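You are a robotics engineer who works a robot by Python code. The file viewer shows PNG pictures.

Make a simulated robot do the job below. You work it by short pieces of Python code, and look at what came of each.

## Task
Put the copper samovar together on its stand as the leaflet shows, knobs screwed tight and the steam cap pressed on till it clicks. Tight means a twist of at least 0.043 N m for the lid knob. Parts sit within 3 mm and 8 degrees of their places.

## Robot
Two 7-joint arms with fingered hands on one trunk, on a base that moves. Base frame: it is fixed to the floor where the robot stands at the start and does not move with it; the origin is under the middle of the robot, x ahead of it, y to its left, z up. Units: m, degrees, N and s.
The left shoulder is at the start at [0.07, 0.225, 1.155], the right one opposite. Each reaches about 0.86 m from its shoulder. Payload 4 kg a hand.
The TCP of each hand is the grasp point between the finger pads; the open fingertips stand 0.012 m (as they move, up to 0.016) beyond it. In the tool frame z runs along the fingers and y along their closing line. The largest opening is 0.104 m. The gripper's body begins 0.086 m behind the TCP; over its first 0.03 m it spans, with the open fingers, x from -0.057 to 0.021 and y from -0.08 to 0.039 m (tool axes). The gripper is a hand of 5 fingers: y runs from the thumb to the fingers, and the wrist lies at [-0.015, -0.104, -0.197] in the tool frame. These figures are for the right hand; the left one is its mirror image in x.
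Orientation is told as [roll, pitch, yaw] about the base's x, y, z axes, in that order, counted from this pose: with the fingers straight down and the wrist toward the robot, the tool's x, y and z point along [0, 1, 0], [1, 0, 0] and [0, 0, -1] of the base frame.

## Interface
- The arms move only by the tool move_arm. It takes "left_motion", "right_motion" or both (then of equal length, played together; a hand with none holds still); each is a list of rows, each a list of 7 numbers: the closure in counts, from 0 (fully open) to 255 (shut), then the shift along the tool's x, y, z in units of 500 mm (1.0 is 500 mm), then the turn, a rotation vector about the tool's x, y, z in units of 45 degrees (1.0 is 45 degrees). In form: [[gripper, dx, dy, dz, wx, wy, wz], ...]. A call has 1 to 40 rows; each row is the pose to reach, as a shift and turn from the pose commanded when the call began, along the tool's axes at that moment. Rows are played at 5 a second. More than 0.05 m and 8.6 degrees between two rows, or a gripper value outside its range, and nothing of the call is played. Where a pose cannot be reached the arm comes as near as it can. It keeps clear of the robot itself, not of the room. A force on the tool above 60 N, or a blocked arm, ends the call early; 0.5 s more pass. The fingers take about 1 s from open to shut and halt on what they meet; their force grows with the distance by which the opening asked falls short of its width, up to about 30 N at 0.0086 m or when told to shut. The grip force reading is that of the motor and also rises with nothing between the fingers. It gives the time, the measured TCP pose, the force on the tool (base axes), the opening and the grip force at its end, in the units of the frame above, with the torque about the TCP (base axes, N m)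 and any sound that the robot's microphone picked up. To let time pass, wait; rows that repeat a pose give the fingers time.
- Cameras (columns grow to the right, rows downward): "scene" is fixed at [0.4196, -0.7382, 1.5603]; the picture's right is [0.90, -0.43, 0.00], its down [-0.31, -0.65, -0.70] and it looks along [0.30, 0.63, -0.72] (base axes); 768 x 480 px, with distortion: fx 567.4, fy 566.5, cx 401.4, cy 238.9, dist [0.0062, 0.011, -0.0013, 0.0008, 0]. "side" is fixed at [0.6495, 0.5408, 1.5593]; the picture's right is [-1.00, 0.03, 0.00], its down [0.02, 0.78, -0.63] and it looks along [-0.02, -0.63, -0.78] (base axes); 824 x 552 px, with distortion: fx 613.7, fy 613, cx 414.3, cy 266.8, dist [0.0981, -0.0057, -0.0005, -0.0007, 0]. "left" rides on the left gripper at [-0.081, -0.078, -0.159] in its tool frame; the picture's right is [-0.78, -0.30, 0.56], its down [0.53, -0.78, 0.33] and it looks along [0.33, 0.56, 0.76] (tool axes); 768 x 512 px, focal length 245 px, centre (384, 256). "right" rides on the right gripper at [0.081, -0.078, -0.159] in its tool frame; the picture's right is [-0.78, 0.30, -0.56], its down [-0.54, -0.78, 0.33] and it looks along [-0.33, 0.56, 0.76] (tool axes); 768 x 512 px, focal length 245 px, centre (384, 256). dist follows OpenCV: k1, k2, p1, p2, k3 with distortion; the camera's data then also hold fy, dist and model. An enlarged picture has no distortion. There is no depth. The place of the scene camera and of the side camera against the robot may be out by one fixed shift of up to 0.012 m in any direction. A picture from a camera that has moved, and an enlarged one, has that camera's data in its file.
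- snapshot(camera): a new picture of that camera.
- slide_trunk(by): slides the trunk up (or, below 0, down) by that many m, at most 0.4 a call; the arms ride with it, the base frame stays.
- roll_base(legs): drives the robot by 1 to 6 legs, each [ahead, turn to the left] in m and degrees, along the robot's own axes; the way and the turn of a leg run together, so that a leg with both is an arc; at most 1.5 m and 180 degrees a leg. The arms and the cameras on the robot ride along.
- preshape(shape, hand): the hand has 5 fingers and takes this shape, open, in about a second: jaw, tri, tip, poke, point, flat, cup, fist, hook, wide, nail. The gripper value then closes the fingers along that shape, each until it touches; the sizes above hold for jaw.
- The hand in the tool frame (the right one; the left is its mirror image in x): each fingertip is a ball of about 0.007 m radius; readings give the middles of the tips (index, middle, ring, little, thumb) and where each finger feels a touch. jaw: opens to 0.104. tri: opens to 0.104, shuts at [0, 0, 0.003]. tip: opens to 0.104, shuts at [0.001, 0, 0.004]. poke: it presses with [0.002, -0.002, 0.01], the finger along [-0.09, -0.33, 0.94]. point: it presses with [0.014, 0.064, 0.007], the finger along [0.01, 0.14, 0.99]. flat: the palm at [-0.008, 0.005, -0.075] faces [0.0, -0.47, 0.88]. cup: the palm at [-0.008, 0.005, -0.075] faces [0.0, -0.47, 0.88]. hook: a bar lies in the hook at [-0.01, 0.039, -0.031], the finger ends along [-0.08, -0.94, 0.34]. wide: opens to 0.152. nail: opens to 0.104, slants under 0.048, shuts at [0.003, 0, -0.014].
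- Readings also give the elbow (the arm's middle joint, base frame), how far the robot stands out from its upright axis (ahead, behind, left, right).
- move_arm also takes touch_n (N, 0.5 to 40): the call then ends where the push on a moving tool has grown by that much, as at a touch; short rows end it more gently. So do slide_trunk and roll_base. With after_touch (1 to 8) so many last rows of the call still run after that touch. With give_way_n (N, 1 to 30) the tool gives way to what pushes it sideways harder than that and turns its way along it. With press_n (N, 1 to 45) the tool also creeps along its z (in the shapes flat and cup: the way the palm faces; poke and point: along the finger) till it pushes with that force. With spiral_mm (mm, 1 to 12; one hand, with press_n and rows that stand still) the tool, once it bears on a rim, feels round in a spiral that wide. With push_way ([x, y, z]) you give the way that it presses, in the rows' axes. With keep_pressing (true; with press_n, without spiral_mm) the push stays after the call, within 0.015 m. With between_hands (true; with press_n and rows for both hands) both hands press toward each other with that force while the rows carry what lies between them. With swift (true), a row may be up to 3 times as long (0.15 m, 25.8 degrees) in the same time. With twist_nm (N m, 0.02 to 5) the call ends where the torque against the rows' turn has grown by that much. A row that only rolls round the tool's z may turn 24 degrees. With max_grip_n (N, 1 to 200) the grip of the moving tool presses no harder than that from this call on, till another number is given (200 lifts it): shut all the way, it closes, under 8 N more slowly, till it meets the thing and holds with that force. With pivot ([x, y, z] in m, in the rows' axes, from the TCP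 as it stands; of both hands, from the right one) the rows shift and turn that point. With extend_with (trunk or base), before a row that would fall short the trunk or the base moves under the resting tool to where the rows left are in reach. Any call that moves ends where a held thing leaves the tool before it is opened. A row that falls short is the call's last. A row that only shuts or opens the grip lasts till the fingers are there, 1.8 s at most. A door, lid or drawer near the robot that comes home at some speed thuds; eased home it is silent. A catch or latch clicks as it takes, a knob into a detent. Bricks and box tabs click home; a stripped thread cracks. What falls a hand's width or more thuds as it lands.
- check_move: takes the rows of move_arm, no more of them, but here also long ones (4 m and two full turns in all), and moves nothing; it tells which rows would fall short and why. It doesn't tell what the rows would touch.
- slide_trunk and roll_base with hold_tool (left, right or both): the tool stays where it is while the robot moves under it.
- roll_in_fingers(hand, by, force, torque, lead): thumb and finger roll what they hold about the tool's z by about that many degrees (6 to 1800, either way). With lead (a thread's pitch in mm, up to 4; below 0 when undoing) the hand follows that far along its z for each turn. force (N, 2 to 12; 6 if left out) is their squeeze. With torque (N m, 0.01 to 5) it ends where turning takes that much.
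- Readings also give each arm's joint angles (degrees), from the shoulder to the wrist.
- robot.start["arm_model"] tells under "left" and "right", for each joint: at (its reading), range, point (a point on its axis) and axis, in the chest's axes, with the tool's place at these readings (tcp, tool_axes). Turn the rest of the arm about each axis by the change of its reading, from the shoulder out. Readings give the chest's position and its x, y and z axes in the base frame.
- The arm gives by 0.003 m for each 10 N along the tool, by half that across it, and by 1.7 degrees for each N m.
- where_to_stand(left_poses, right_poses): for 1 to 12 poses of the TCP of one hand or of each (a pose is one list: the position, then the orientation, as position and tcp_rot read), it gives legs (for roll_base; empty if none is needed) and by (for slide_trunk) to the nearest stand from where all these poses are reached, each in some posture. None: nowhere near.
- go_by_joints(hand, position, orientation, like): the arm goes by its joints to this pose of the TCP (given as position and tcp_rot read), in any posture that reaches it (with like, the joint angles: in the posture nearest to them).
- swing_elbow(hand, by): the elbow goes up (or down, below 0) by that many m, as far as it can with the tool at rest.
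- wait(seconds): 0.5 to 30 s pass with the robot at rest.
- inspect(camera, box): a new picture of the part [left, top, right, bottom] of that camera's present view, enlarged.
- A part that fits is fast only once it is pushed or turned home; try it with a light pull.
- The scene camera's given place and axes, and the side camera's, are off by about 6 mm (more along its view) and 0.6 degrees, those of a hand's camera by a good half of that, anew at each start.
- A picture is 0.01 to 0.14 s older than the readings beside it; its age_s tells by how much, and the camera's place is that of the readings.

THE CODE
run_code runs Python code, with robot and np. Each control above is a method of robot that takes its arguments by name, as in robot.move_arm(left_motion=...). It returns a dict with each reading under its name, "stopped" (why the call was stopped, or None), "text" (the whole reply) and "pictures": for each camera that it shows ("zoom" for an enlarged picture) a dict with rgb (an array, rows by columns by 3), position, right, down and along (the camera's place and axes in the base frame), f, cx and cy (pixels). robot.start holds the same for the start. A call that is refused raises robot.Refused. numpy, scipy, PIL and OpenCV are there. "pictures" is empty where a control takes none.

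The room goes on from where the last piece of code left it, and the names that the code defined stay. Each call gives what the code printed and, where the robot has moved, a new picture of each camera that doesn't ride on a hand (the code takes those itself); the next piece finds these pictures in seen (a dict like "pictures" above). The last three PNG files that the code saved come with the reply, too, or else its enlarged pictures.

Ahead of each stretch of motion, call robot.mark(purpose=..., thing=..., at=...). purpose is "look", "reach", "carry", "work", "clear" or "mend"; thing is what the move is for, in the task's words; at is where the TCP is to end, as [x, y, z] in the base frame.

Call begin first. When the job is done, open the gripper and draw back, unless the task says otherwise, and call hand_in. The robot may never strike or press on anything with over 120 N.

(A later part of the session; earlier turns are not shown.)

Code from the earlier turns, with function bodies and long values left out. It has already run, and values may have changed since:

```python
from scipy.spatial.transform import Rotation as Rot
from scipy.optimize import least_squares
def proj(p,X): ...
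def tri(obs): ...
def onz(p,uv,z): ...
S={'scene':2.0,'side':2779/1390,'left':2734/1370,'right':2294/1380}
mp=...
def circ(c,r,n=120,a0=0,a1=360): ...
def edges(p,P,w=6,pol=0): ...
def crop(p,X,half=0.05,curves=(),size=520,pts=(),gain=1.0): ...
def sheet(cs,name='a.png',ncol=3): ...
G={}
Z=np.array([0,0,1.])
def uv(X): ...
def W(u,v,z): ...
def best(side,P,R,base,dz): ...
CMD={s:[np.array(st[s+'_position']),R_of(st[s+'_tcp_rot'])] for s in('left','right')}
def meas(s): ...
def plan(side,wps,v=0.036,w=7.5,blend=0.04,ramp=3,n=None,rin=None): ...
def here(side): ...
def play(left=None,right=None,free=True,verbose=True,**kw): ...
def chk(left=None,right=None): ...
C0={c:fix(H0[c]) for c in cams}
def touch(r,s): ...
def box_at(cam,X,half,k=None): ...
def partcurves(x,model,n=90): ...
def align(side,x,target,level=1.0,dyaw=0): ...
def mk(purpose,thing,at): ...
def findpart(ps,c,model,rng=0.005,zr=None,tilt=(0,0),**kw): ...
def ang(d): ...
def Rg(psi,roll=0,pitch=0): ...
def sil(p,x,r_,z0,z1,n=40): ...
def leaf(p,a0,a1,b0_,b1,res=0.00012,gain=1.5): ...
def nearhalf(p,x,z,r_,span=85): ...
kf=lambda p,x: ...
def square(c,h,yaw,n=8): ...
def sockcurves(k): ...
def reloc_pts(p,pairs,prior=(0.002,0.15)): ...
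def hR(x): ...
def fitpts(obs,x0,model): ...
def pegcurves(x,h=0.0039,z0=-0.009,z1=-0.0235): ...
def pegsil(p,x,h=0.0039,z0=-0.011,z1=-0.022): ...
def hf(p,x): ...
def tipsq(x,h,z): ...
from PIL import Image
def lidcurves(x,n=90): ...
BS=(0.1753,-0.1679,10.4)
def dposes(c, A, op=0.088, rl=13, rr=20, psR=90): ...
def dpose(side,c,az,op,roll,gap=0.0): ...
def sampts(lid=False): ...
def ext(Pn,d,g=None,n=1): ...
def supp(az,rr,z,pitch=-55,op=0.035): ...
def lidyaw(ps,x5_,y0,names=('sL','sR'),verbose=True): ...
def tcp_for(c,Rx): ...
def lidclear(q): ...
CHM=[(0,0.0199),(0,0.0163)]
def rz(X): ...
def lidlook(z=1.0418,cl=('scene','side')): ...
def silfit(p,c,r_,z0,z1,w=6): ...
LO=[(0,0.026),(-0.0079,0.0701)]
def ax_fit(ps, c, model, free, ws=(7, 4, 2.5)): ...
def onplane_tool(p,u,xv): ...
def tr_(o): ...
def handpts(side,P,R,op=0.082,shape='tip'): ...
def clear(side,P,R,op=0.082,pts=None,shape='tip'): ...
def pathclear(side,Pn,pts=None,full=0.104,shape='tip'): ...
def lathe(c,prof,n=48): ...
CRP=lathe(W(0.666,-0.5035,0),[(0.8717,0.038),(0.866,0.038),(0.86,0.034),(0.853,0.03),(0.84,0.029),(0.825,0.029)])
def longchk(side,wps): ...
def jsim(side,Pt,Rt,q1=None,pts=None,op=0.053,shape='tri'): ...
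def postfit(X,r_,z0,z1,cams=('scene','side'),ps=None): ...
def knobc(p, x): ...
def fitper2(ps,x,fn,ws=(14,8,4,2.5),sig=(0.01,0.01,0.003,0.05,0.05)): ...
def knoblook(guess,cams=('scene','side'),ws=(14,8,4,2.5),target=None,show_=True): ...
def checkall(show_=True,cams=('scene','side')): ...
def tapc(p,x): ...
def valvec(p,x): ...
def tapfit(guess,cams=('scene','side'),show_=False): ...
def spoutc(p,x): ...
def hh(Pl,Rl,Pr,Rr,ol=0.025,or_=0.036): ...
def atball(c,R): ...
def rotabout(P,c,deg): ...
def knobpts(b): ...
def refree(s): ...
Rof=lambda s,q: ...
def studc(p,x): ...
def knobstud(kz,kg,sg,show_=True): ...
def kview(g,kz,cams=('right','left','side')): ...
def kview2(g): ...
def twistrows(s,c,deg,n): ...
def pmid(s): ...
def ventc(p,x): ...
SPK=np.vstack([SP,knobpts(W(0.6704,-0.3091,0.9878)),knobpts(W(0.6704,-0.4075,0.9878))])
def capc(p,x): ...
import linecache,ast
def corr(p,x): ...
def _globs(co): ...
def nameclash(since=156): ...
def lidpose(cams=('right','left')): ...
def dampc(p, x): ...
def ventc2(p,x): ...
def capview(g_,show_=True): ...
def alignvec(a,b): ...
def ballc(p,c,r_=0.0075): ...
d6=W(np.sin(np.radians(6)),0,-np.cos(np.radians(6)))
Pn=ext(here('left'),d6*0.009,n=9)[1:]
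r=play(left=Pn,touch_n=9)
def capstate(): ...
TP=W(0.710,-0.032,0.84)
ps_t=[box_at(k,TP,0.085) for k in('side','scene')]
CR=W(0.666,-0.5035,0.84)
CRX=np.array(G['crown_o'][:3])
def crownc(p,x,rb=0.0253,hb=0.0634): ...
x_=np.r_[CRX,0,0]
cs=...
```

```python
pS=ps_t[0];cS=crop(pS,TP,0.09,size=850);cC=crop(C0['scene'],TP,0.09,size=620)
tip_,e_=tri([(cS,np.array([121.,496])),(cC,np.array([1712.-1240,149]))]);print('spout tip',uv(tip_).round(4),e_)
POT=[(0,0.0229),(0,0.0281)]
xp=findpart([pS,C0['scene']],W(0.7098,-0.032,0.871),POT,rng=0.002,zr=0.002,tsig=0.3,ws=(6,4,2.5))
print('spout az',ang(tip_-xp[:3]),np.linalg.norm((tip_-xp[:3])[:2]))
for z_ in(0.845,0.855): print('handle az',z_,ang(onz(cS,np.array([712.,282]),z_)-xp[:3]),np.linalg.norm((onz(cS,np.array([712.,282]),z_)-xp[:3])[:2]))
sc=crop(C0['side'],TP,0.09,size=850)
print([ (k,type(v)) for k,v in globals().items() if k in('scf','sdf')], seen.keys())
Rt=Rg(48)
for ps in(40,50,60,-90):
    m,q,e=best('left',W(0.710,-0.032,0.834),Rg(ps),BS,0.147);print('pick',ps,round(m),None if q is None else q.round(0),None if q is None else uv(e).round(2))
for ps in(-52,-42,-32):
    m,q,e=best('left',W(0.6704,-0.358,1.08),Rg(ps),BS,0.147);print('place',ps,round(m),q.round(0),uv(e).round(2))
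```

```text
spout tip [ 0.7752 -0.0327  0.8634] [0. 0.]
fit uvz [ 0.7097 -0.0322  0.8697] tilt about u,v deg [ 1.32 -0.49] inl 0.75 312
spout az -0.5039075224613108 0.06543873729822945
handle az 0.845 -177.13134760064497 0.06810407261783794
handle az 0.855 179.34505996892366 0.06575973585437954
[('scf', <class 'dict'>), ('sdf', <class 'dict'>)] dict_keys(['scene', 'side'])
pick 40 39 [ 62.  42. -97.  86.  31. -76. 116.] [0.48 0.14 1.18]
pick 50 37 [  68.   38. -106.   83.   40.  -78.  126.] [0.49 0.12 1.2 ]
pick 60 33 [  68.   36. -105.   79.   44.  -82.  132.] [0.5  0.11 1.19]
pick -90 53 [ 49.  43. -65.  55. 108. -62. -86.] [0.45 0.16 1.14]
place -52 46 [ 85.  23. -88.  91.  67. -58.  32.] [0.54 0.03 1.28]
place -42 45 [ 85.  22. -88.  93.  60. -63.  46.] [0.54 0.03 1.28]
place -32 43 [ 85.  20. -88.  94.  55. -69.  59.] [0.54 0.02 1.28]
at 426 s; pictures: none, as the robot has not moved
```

```python
def cappts(b): return np.vstack([circ(b+Z*z,r_,24) for z,r_ in[(0.002,0.0086),(0.007,0.0086),(0.0112,0.0086),(0.0163,0.0027)]])
SPK=np.vstack([SPK,cappts(W(0.6218,-0.357,0.988))]);ALLP=np.vstack([SPK,CRP])
CH=W(0.6707,-0.358,1.0297)
pm,Rm=meas('right');din=Rm.T@(W(0.7540,-0.5168,0.8186)-pm);print(din)
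Rd1=Rg(45,-16);Pd1=CH+Z*(0.0103+0.007)-Rd1@din;pr0=CMD['right'][0];pl0=CMD['left'][0]
wr=[(pr0+W(0,0,0.05),None,None),(W(0.745,-0.51,1.05),Rg(56,-16),None),(Pd1+W(0.012,-0.03,0.03),Rg(47,-16),None),(Pd1,Rd1,None)]
Rt=Rg(45);Pt=W(0.7097,-0.0322,0.94)
wl=[(pl0+W(-0.004,0.002,0.03),None,None),(W(0.63,-0.22,1.075),Rg(10,0,-15),None),(Pt+W(-0.01,-0.02,0.04),Rg(40,0,-2),None),(Pt,Rt,None)]
PL=plan('left',wl,v=0.032,w=7,blend=[0.02,0.06,0.03]);PR=plan('right',wr,v=0.032,w=7,blend=[0.03,0.05,0.025]);N=max(len(PL),len(PR))+1
PL=plan('left',wl,v=0.032,w=7,blend=[0.02,0.06,0.03],n=N);PR=plan('right',wr,v=0.032,w=7,blend=[0.03,0.05,0.025],n=N)
PLc=PL.copy();PLc[:,6]=255
print(N,pathclear('left',PLc,ALLP),pathclear('right',PR,ALLP),[hh(a[:3],Rof('left',a),b[:3],Rof('right',b),0.02,0.02) for a,b in zip(PL,PR)],sep='\n')
print([round(1000*np.linalg.norm(ALLP-(q[:3]+Rof('right',q)@din-Z*0.005),axis=1).min()-21) for q in PR])
r_=chk(PL,PR)
```

```text
[0.0025 0.0002 0.014 ]
17
[4.8, 10.5, 22.9, 40.8, 52.3, 69.9, 73.1, 78.2, 85.1, 95.0, 110.4, 129.0, 144.3, 140.4, 134.6, 130.5, 128.9]
[19.3, 25.4, 22.1, 26.0, 35.9, 47.0, 56.7, 64.2, 70.1, 72.3, 72.0, 63.6, 53.2, 45.5, 34.9, 25.4, 20.7]
[132, 135, 149, 173, 172, 167, 163, 164, 163, 160, 160, 150, 142, 140, 140, 141, 142]
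[40, 40, 31, 31, 41, 57, 46, 45, 47, 45, 46, 37, 32, 18, 6, 2, 2]
check 17 rows: every row is in reach
left fingertips at the last pose, as now bent (base frame): [[0.673, 0.232, 0.937], [0.662, 0.233, 0.987], [0.646, 0.236, 0.995], [0.634, 0.239, 1.002], [0.676, 0.227, 0.981]]
right fingertips at the last pose, as now bent (base frame): [[0.759, -0.075, 1.057], [0.747, -0.082, 1.12], [0.758, -0.09, 1.131], [0.767, -0.095, 1.139], [0.75, -0.095, 1.058]]
at 426 s; pictures: scene, side
```

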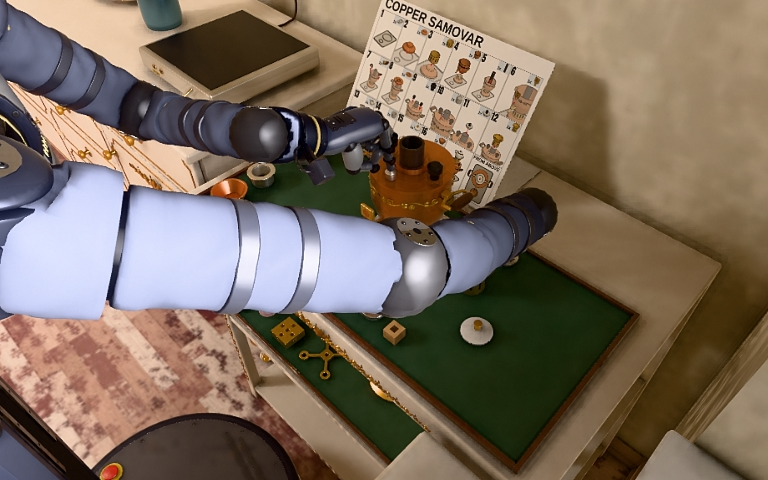

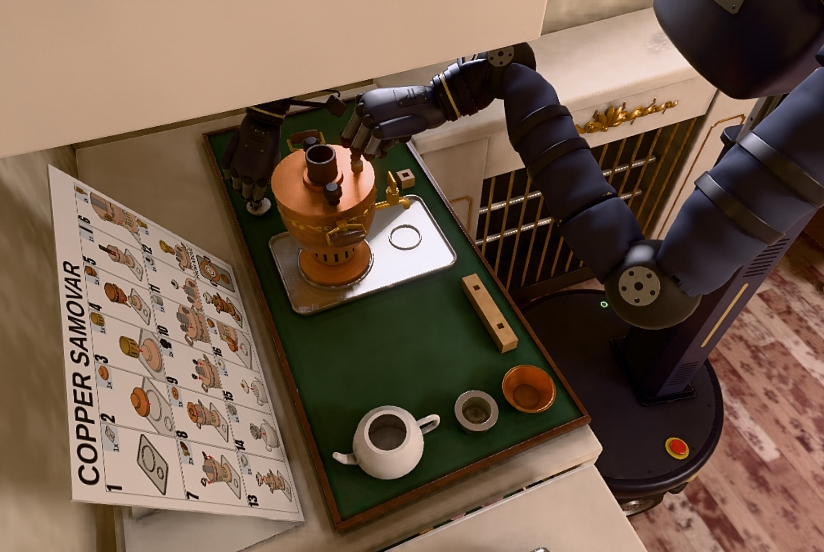

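```python
pc_=[box_at(k,CH,0.035) for k in('scene','side')]
xch=findpart(pc_,CH,CHM,rng=0.002,zr=0.0005,tsig=0.5,zsig=0.0005);CH=xch[:3].copy()
Pd1=CH+Z*(0.0103+0.006)-Rd1@din
wr=[(pr0+W(0,0,0.05),None,None),(W(0.745,-0.51,1.05),Rg(56,-16),None),(Pd1+W(0.012,-0.03,0.03),Rg(47,-16),None),(Pd1,Rd1,None)]
PR=plan('right',wr,v=0.032,w=7,blend=[0.03,0.05,0.025],n=N)
mk('carry','damper',Pd1-Z*0.013)
r=play(PL,PR);touch(r,'right')
pm,Rm=meas('right');g_=pm+Rm@din
pv=[box_at(k,g_,0.035) for k in('scene','side','right')]
def dampc2(p,x):
    a=np.degrees(np.arctan2(p['position'][1]-x[1],p['position'][0]-x[0]));R=Rot.from_rotvec([x[3],x[4],0]).as_matrix()
    return [circ([0,0,0],0.0201,80)@R.T+x[:3],circ([0,0,-0.0033],0.0201,30,a-70,a+70)@R.T+x[:3],circ([0,0,-0.0103],0.0148,20,a-40,a+40)@R.T+x[:3]]
xd=fitper2(pv[1:],np.r_[g_,0,0],dampc2,ws=(16,10,6,4,2.5),sig=(0.01,0.01,0.003,0.03,0.03));print('off',(uv(xd[:3]-CH)*1000).round(1))
sheet([crop(p,g_-Z*0.006,0.035,dampc2(p,xd)+partcurves(xch,CHM),size=620,gain=1.7) for p in pv],'a.png',3)
xc=fitper2([box_at(k,W(0.6218,-0.357,0.99),0.025) for k in('side','right')],np.r_[W(0.6218,-0.357,0.988),0,0],capc,ws=(10,5,3,2.5),sig=(0.01,0.01,0.003,0.02,0.02))
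```

```text
fit uvz [ 0.6699 -0.3582  1.0295] tilt about u,v deg [0.28 0.36] inl 0.67 360
left meas-target mm(uvz) [ 0.7 -1.2  0.1] deg [ 0.28  0.14 -0.3 ]
right meas-target mm(uvz) [-0.1  0.2 -0.3] deg [-0.    0.28  0.2 ]
t 429.4 stopped: None
  left uv [ 0.7104 -0.0334  0.9401] rot [0.3, -0.1, 66.4] F [-0.2, -0.1, 0.7] T [0.01, -0.01, -0.04] open 0.0002 gf 0.1 q [27.7, 26.3, -27.7, 97.1, -1.6, -102.9, 74.9] elb [0.39 0.09 1.05]
  right uv [ 0.6686 -0.3571  1.0596] rot [-15.8, 0.2, 66.9] F [-0.2, -0.2, 0.6] T [0.03, 0.0, 0.03] open 0.0077 gf 11.8 q [95.0, 27.5, -106.1, 98.1, 63.3, -44.8, 22.9] elb [ 0.39 -0.65  1.33]
  >> ["left joints allow a turn about the tool's z of: [240.0, -140.0]", "right joints allow a turn about the tool's z of: [160.0, -160.0]"]
   right_fingertips: [[0.0012, 0.0097, 0.0048], [-0.0093, -0.0022, -0.0591], [-0.0245, -0.0043, -0.0658], [-0.0373, -0.0047, -0.0716], [-0.0001, -0.0113, 0.0027]]
   right_touch: [[0.0011, 0.0045, 0.0046], -, -, -, [-0.0001, -0.0071, 0.0023]]
fit [ 0.6681 -0.3592  1.0461] tilt [-3.2  4. ] inl 0.68
off [-1.8 -1.  16.7]
fit [ 0.6218 -0.3586  0.9878] tilt [-0.6  1.3] inl 0.66
at 429 s; pictures: scene, side, a.png
```

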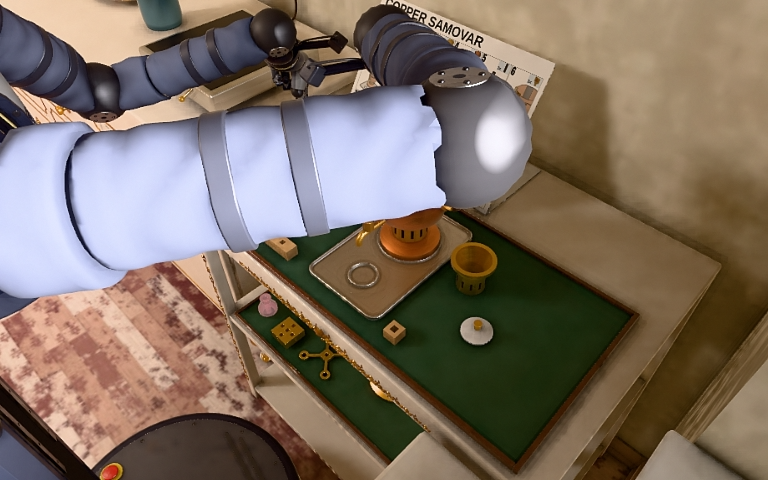

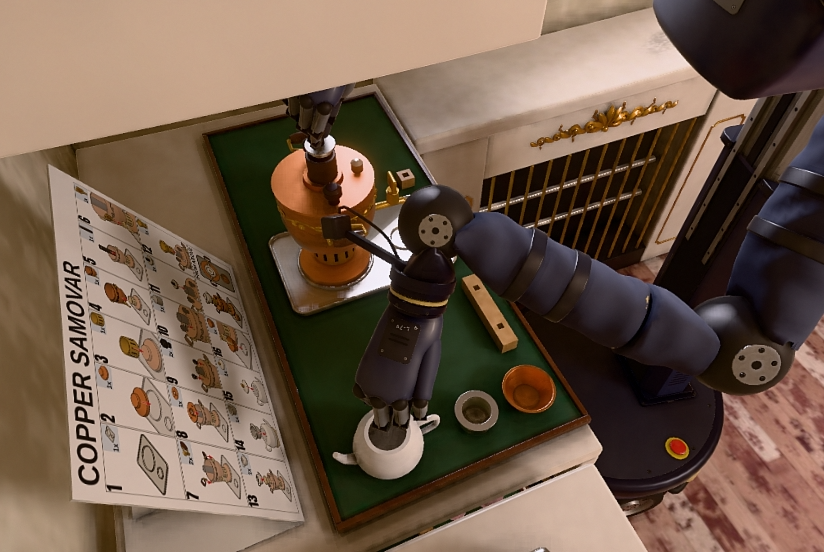

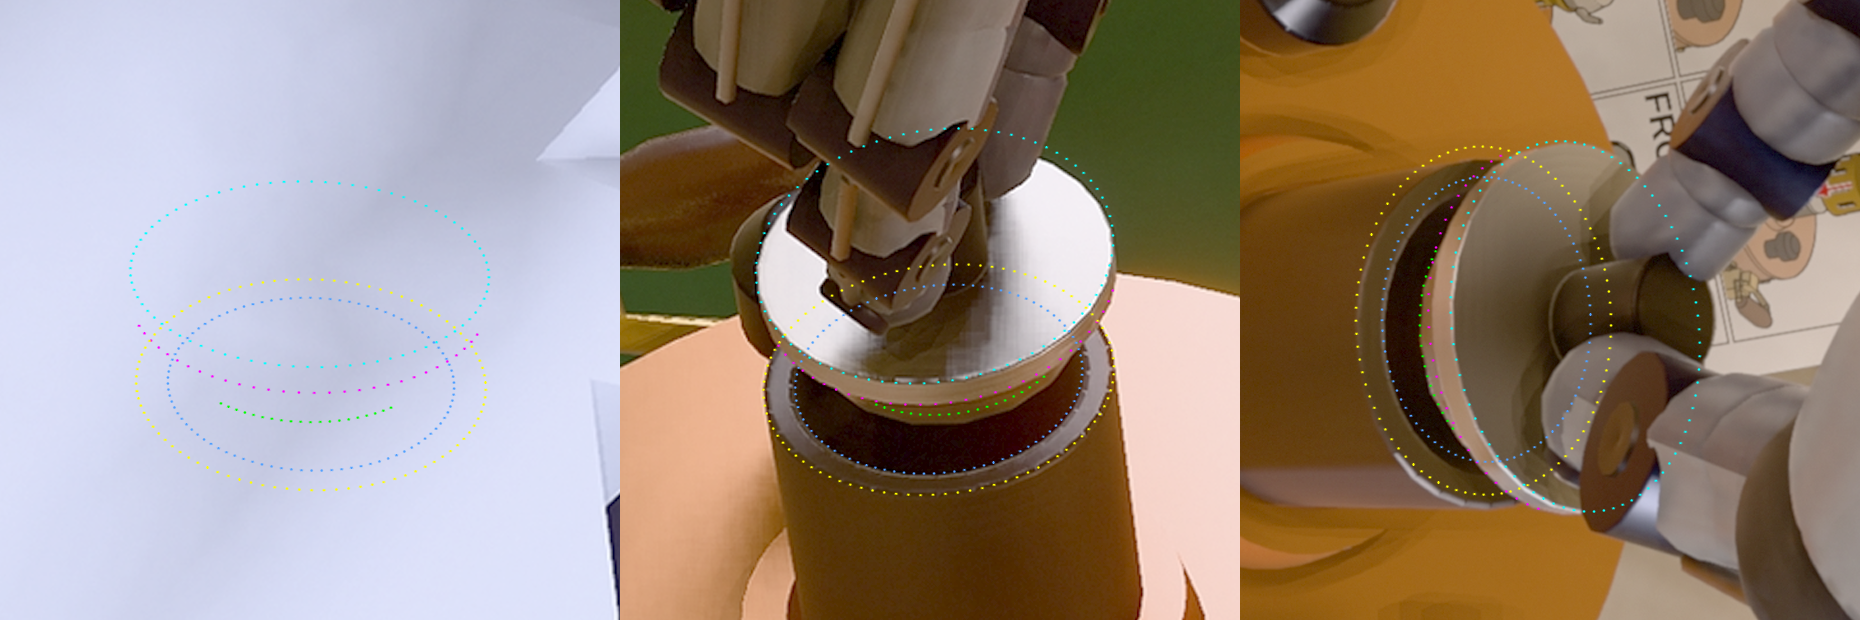

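```python
def anchor(p,xref,fn,ws=(20,12,6,3)):
    x=fitper2([p],xref,fn,ws=ws,sig=(0.01,0.01,0.00001,0.0002,0.0002));q=dict(p);q['position']=p['position']-(x[:3]-xref[:3]);return q
def chimc(p,x):
    a=np.degrees(np.arctan2(p['position'][1]-x[1],p['position'][0]-x[0]))
    return [circ(x[:3],0.0199,50,a-75,a+75),circ(x[:3],0.0163,40,a-55,a+55)]+sil(p,x,0.0199,-0.025,-0.003,20)
pa=anchor(pv[2],np.r_[CH,0,0],chimc)
def dampc2(p,x):
    a=np.degrees(np.arctan2(p['position'][1]-x[1],p['position'][0]-x[0]));R=Rot.from_rotvec([x[3],x[4],0]).as_matrix()
    return [circ([0,0,0],0.0201,70,a-125,a+125)@R.T+x[:3],circ([0,0,-0.0033],0.0201,30,a-70,a+70)@R.T+x[:3]]
xd=fitper2([pv[1],pa],np.r_[xd[:3],0,0],dampc2,ws=(16,10,6,4,2.5),sig=(0.01,0.01,0.003,0.1,0.1));print('off',(uv(xd[:3]-CH)*1000).round(1))
Rx=Rot.from_rotvec([xd[3],xd[4],0]).as_matrix();sb_=xd[:3]+Rx@np.array([0,0,-0.0103]);print('spigot off',(uv(sb_-CH)*1000).round(1))
sheet([crop(p,g_-Z*0.006,0.03,dampc2(p,xd)+chimc(p,np.r_[CH,0,0])+[circ([0,0,-0.0103],0.0155,60)@Rx.T+xd[:3],circ([0,0,0.0127],0.0061,30)@Rx.T+xd[:3]],size=800,gain=1.7) for p in(pv[1],pa)],'a.png',2)
```

```text
fit [ 0.6698 -0.3599  1.0295] tilt [-0.  0.] inl 0.92
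fit [ 0.6684 -0.3579  1.0468] tilt [-2.5  1.9] inl 0.81
off [-1.5  0.3 17.3]
spigot off [-1.8 -0.2  7. ]
at 429 s; pictures: a.png
```

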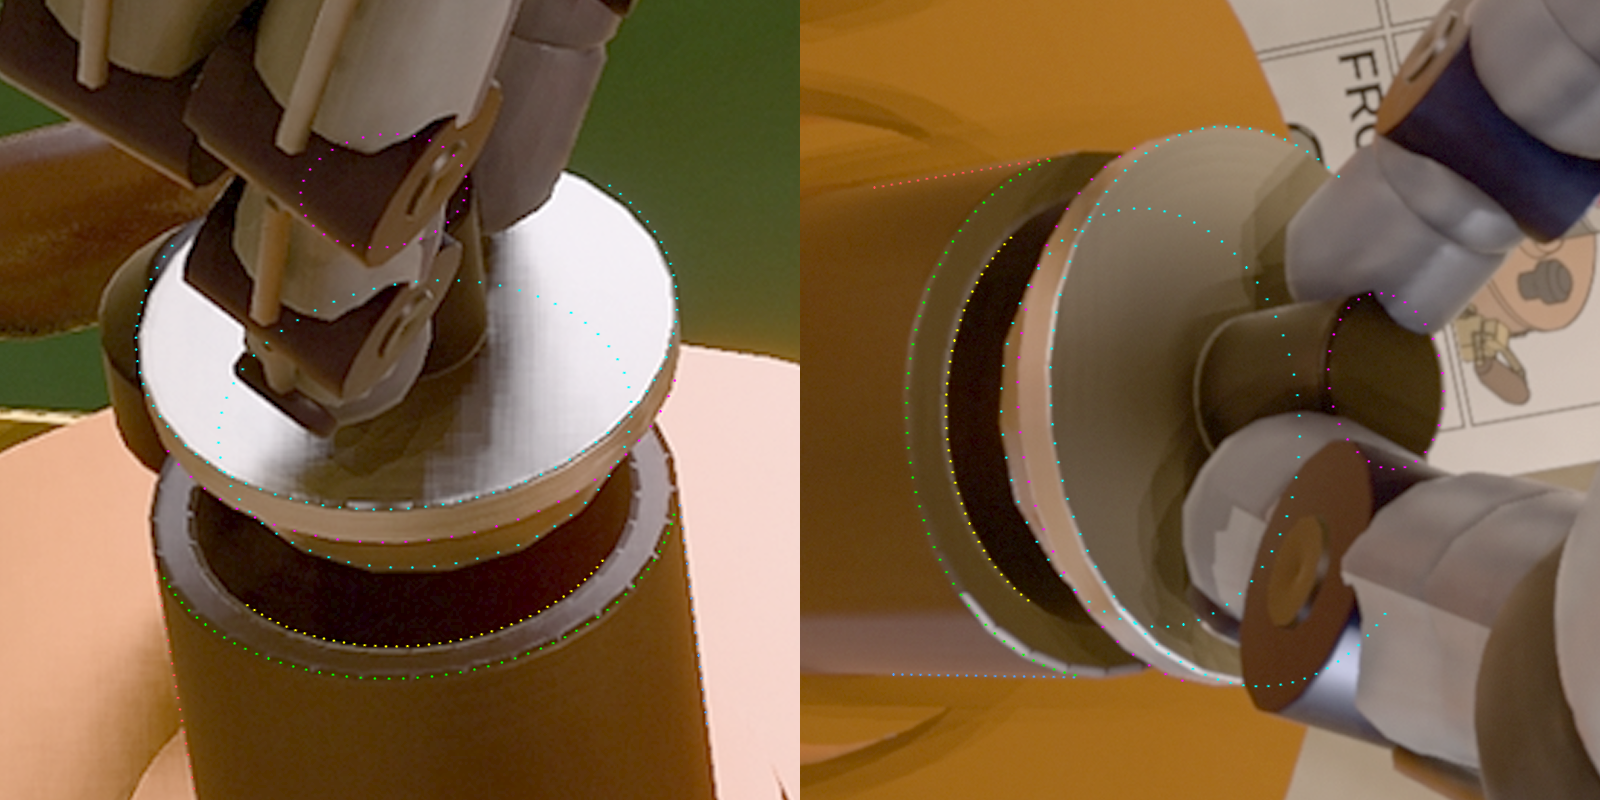

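```python
P,R=align('right',xd,CH+Z*(0.0103+0.0022),level=0.9)
r=play(right=plan('right',[(P,R,None)],n=3,ramp=1))
def dampview(g_):
    pv=[box_at(k,g_,0.035) for k in('side','right')];pv[1]=anchor(pv[1],np.r_[CH,0,0],chimc)
    xd=fitper2(pv,np.r_[g_,0,0],dampc2,ws=(16,10,6,4,2.5),sig=(0.01,0.01,0.003,0.1,0.1))
    Rx=Rot.from_rotvec([xd[3],xd[4],0]).as_matrix();print('spigot off',(uv(xd[:3]+Rx@np.array([0,0,-0.0103])-CH)*1000).round(1))
    sheet([crop(p,g_-Z*0.004,0.03,dampc2(p,xd)+chimc(p,np.r_[CH,0,0]),size=700,gain=1.7) for p in pv],'a.png',2);return xd
xd=dampview(CH+Z*0.0125)
```

```text
right meas-target mm(uvz) [ 1.2  0.8 -1.5] deg [-0.12 -0.09 -0.17]
t 430.5 stopped: None
  right uv [ 0.6709 -0.3573  1.0535] rot [-15.7, -2.7, 66.6] F [0.3, 0.1, 0.0] T [0.0, -0.01, 0.02] open 0.0077 gf 11.9 q [93.3, 29.1, -105.6, 99.2, 58.8, -42.7, 25.6] elb [ 0.39 -0.65  1.32]
  >> ["right joints allow a turn about the tool's z of: [160.0, -170.0]"]
fit [ 0.6704 -0.3576  1.0295] tilt [-0. -0.] inl 0.88
fit [ 0.6701 -0.3592  1.0415] tilt [-0.5  0.5] inl 0.83
spigot off [ 0.1 -1.   1.7]
at 430 s; pictures: scene, side, a.png
```

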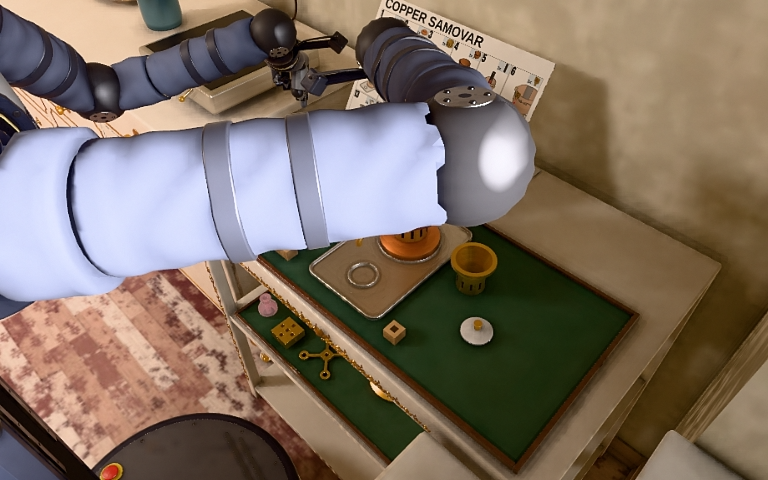

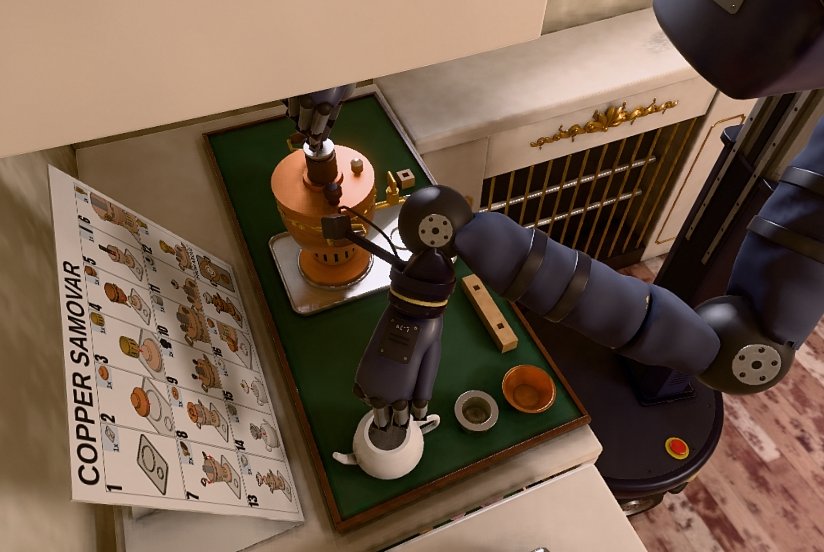

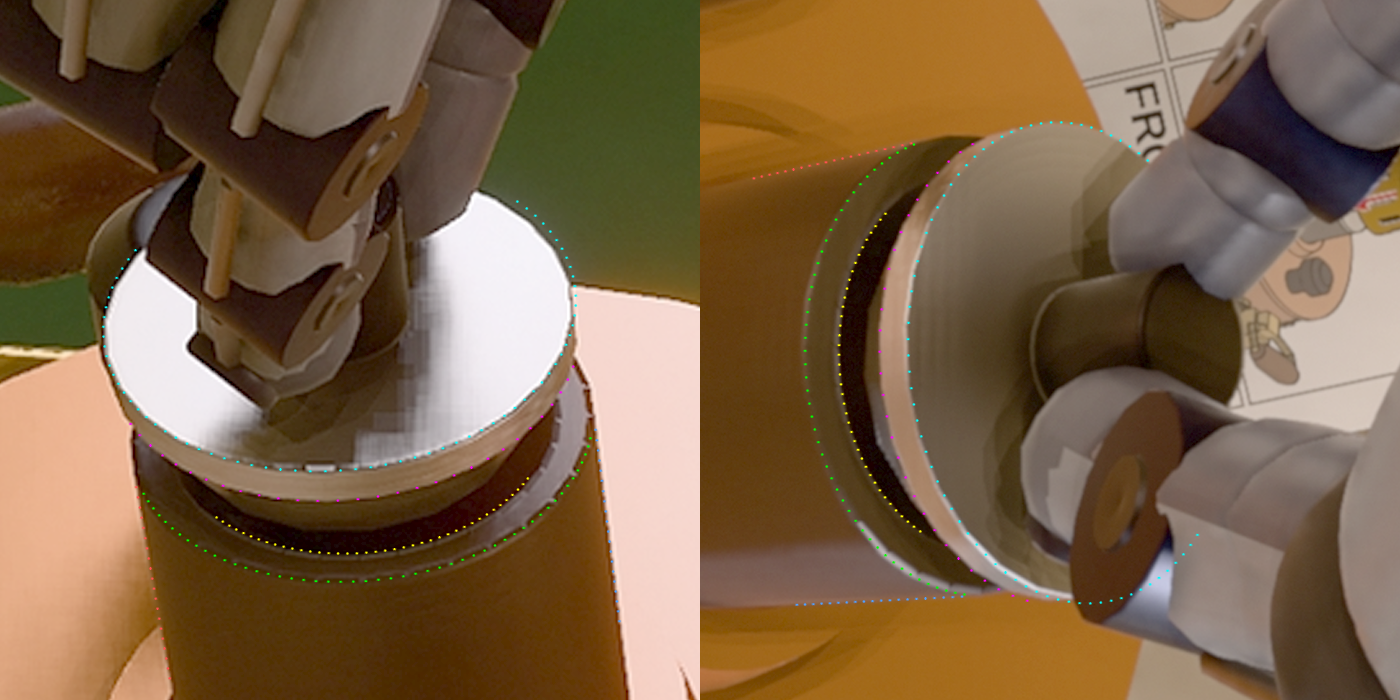

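```python
z0=meas('right')[0][2]
Pn=ext(here('right'),W(-0.0001,0.0009,-0.0004),n=1);Pn=ext(Pn,W(0,0,-0.011),n=8)[1:]
mk('carry','damper',CMD['right'][0]+W(0,0.001,-0.009))
r=play(right=Pn,touch_n=1.5);touch(r,'right')
dz=z0-meas('right')[0][2];print('down',round(dz*1000,1))
xd=dampview(CH+Z*(0.012-dz))
```

```text
right meas-target mm(uvz) [ 0.5 -0.   3. ] deg [-0.29 -0.13 -0.12]
t 432.7 stopped: stopped in row 9 (right hand): the force on the tool changed by as much as was asked; the commanded pose now lies on the row's line, as far along as the tool got
  right uv [ 0.6705 -0.3569  1.0461] rot [-15.9, -2.6, 66.6] F [0.5, 0.3, 0.3] T [0.01, -0.02, -0.03] open 0.0077 gf 12.1 q [92.2, 28.8, -105.8, 98.9, 57.4, -42.4, 26.2] elb [ 0.39 -0.65  1.31]
  >> ["right joints allow a turn about the tool's z of: [160.0, -170.0]", "stopped in row 9 (right hand): the force on the tool changed by as much as was asked; the commanded pose now lies on the row's line, as far along as the tool got"]
   right_fingertips: [[0.0012, 0.0097, 0.0048], [-0.0093, -0.0022, -0.0591], [-0.0245, -0.0043, -0.0658], [-0.0373, -0.0047, -0.0716], [-0.0001, -0.0113, 0.0027]]
   right_touch: [[0.0006, 0.0059, 0.0041], -, -, -, [0.0004, -0.0084, 0.0026]]
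down 7.4
fit [ 0.6708 -0.3581  1.0295] tilt [-0. -0.] inl 0.6
fit [ 0.6699 -0.3581  1.0329] tilt [-0.3  1.5] inl 0.86
spigot off [-0.2  0.1 -6.9]
at 433 s; pictures: scene, side, a.png
```

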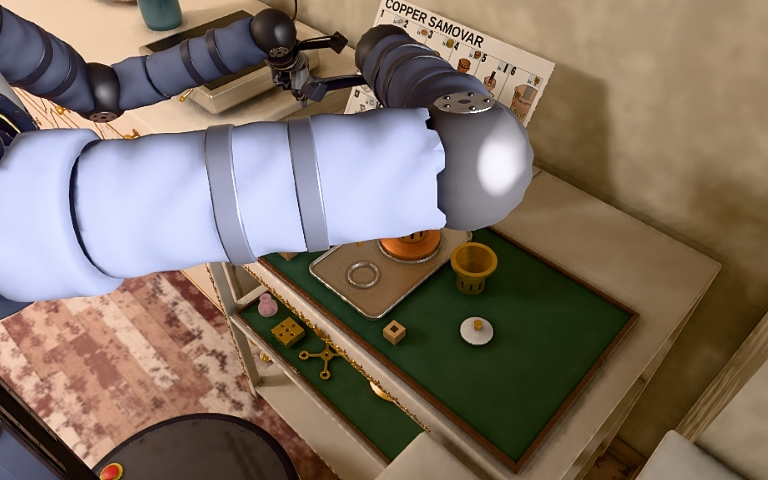

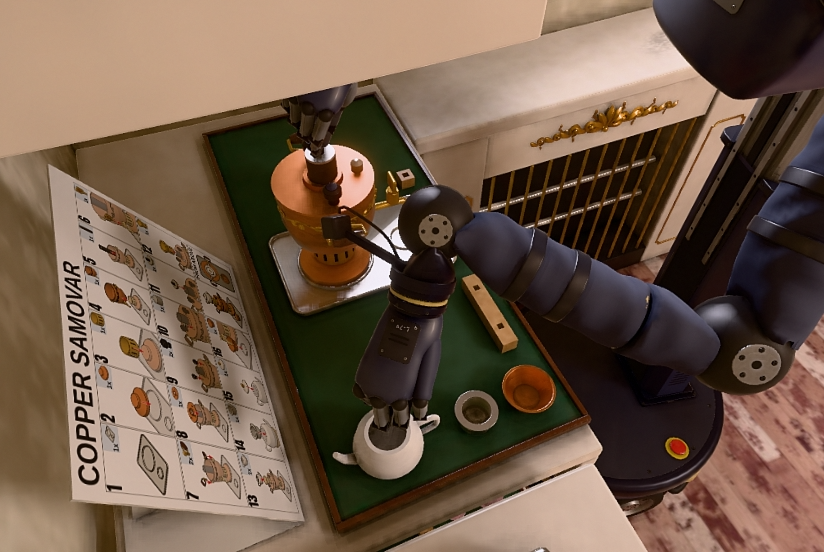

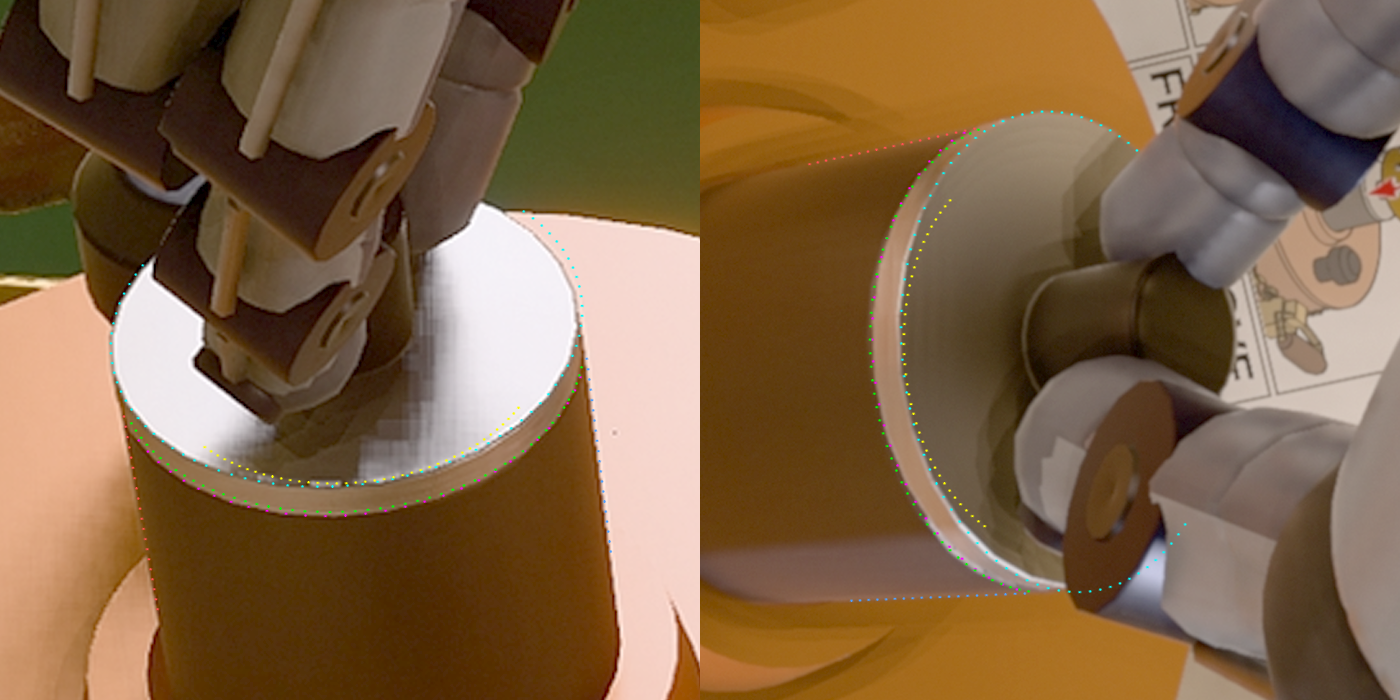

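```python
DP=np.vstack([circ(CH+Z*z,r_,30) for z,r_ in[(0.003,0.0201),(0.008,0.006),(0.016,0.006)]]);SPK=np.vstack([SPK,DP])
cc_=np.r_[CRX[:2],0.8676]
for ps in(-10,0,15,30,45,60,75,90):
    o=[]
    for ro in(0,10):
        R=Rg(ps,ro);P=atball(cc_,R);m,q,e=best('right',P,R,BS,0.147)
        o.append((ro,clear('right',P,R,0.090,SPK)[0],clear('right',P+Z*0.02,R,0.090,SPK)[0],round(m)))
    print(ps,o)
```

```text
-10 [(0, 8.1, 12.8, 58), (10, 27.5, 28.5, 59)]
0 [(0, 9.8, 9.7, 59), (10, 28.0, 24.3, 61)]
15 [(0, 9.3, 4.1, 62), (10, 23.7, 17.2, 63)]
30 [(0, 6.3, 0.2, 62), (10, 18.6, 10.6, 61)]
45 [(0, 4.0, -2.5, 60), (10, 13.5, 4.4, 56)]
60 [(0, 2.4, -4.2, 56), (10, 8.9, 0.6, 44)]
75 [(0, 1.9, -5.0, 48), (10, 5.5, -2.0, 25)]
90 [(0, 1.8, -5.1, 33), (10, 2.5, -5.5, -99)]
at 433 s; pictures: none, as the robot has not moved
```

```python
TPX=np.r_[xp[:2],0.870]
pl_=box_at('left',TP,0.08)
def prof_pts(c,prof,n=100): return [circ(np.r_[c[:2],z],r_,n) for z,r_ in prof]
def envelope(p,c,prof):
    # silhouette points of a lathe profile (z,r), piecewise conical
    o=[];d=p['position']-np.r_[c[:2],0];D=np.hypot(d[0],d[1]);a=np.arctan2(d[1],d[0])
    for (z0,r0),(z1,r1) in zip(prof[:-1],prof[1:]):
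        for t in np.linspace(0,1,12):
            z=z0+(z1-z0)*t;rr=r0+(r1-r0)*t;s=(r1-r0)/(z1-z0);cs=(rr+s*(d[2]-z))/D
            if abs(cs)<1:
                for sg_ in(1,-1): b=a+sg_*np.arccos(cs);o.append([c[0]+rr*np.cos(b),c[1]+rr*np.sin(b),z])
    return np.array(o)
prof=[(0.8083,0.029),(0.814,0.032),(0.826,0.0425),(0.840,0.0445),(0.858,0.037),(0.870,0.028)]
cs=[crop(p,TP,0.075,prof_pts(TPX,prof[2:5]),size=850,gain=1.3) for p in(pl_,pS)]
sheet(cs,'a.png',2)
sheet([crop(p,TP,0.075,size=850,gain=1.0) for p in(pl_,C0['scene'])],'b.png',2)
print(uv(pl_['position']))
```

```text
[ 0.7124 -0.1445  1.0968]
at 433 s; pictures: a.png, b.png
```

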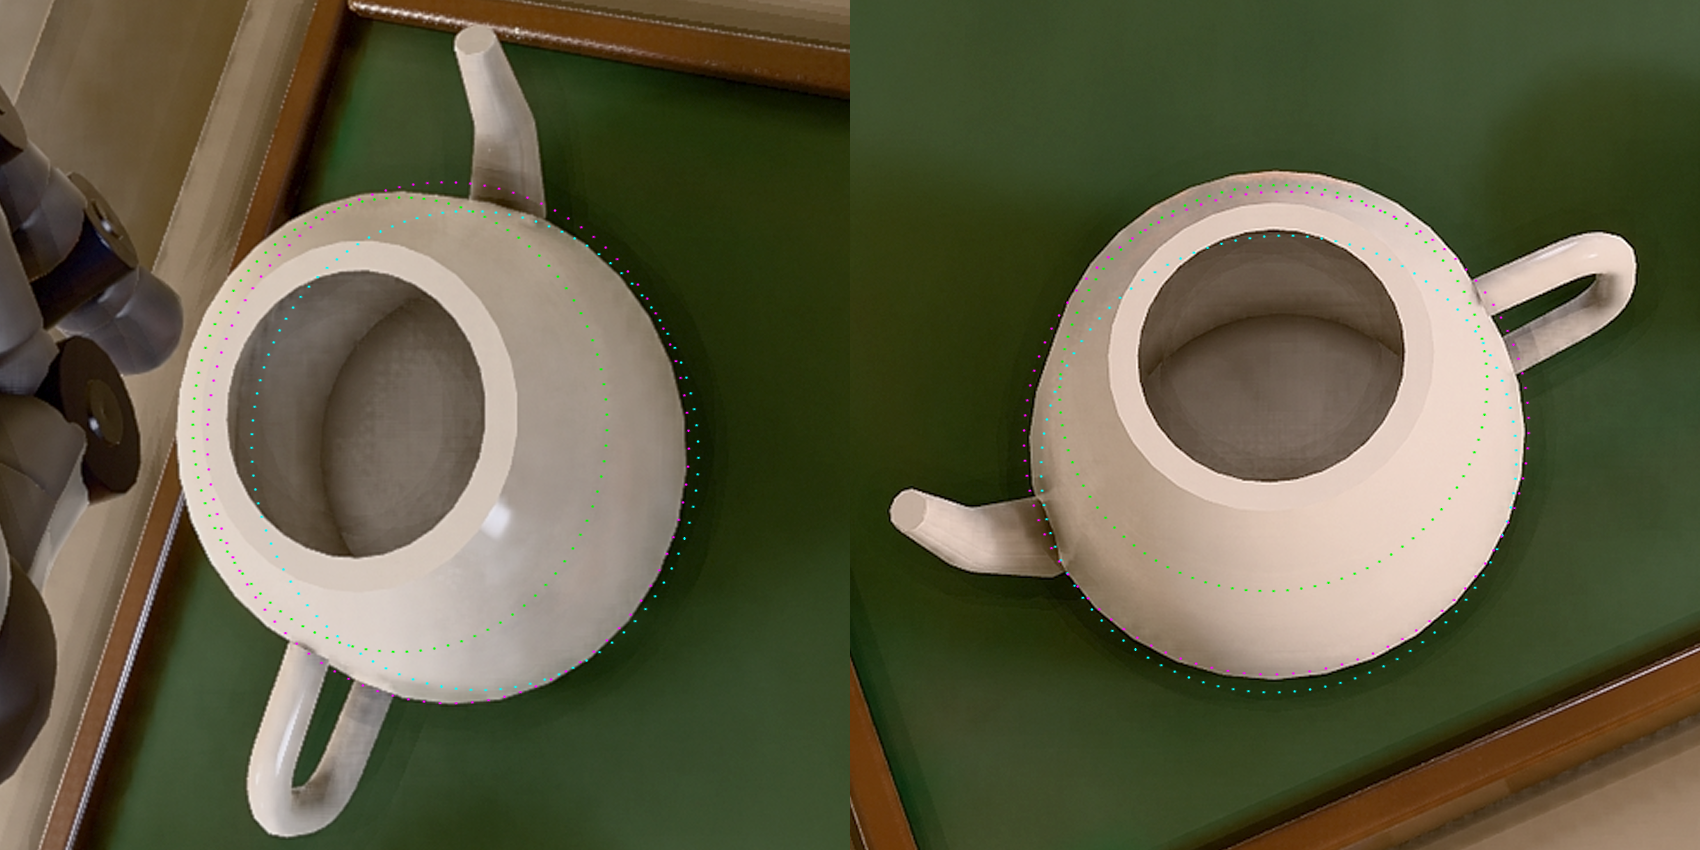

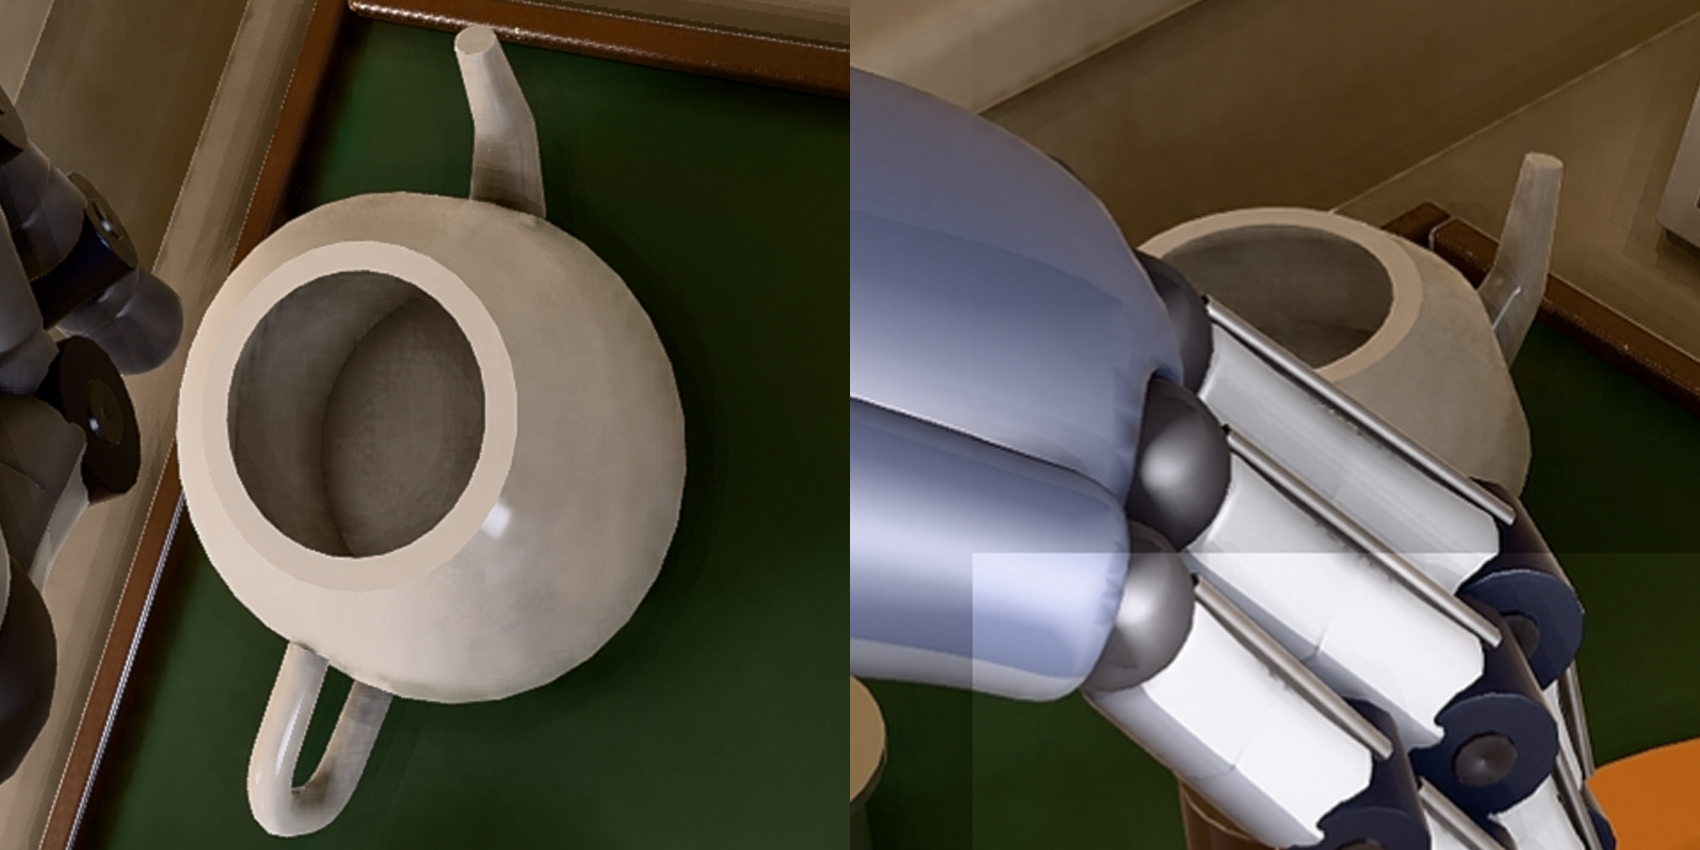

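```python
def potc(p,x):
    a=np.degrees(np.arctan2(p['position'][1]-x[1],p['position'][0]-x[0]))
    return [circ(np.r_[x[:2],x[2]],0.0229,60),circ(np.r_[x[:2],x[2]],x[3],60),circ(np.r_[x[:2],x[4]],x[5],70,a-80,a+80),circ(np.r_[x[:2],x[6]],x[7],60,a+120,a+240)]
def fitany(ps,x,fn,ws,sig):
    x=np.array(x,float);x0=x.copy();sig=np.array(sig)
    for w in ws:
        E=[[edges(p,P,w) for P in fn(p,x)] for p in ps]
        def f(x): return np.r_[np.concatenate([(((proj(p,P)-e)*n).sum(1))[ok] for p,Ep in zip(ps,E) for P,(e,n,ok) in zip(fn(p,x),Ep)]),np.tile((x-x0)/sig*0.2,25)]
        x=least_squares(f,x,loss='cauchy',f_scale=1.0,x_scale=0.001).x
    print('inl',(np.abs(f(x)[:-25*len(x)])<1.5).mean().round(2));return x
pla=anchor(pl_,np.r_[TPX,0,0],lambda p,x:[circ(x[:3],0.0229,60),circ(x[:3],0.0281,60)])
xq=fitany([pla,pS],np.r_[TPX,0.0281,0.835,0.0435,0.857,0.0387],potc,(14,8,5,3),[0.002]*4+[0.02]*4);print(uv(xq[:3]).round(4),xq[3:].round(4))
sheet([crop(p,TP,0.065,potc(p,xq),size=760,gain=1.2) for p in(pla,pS)],'a.png',2)
```

```text
fit [ 0.7086 -0.0319  0.87  ] tilt [0. 0.] inl 0.6
inl 0.99
[ 0.7097 -0.0322  0.8695] [0.0277 0.8354 0.0436 0.8591 0.039 ]
at 433 s; pictures: a.png
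```

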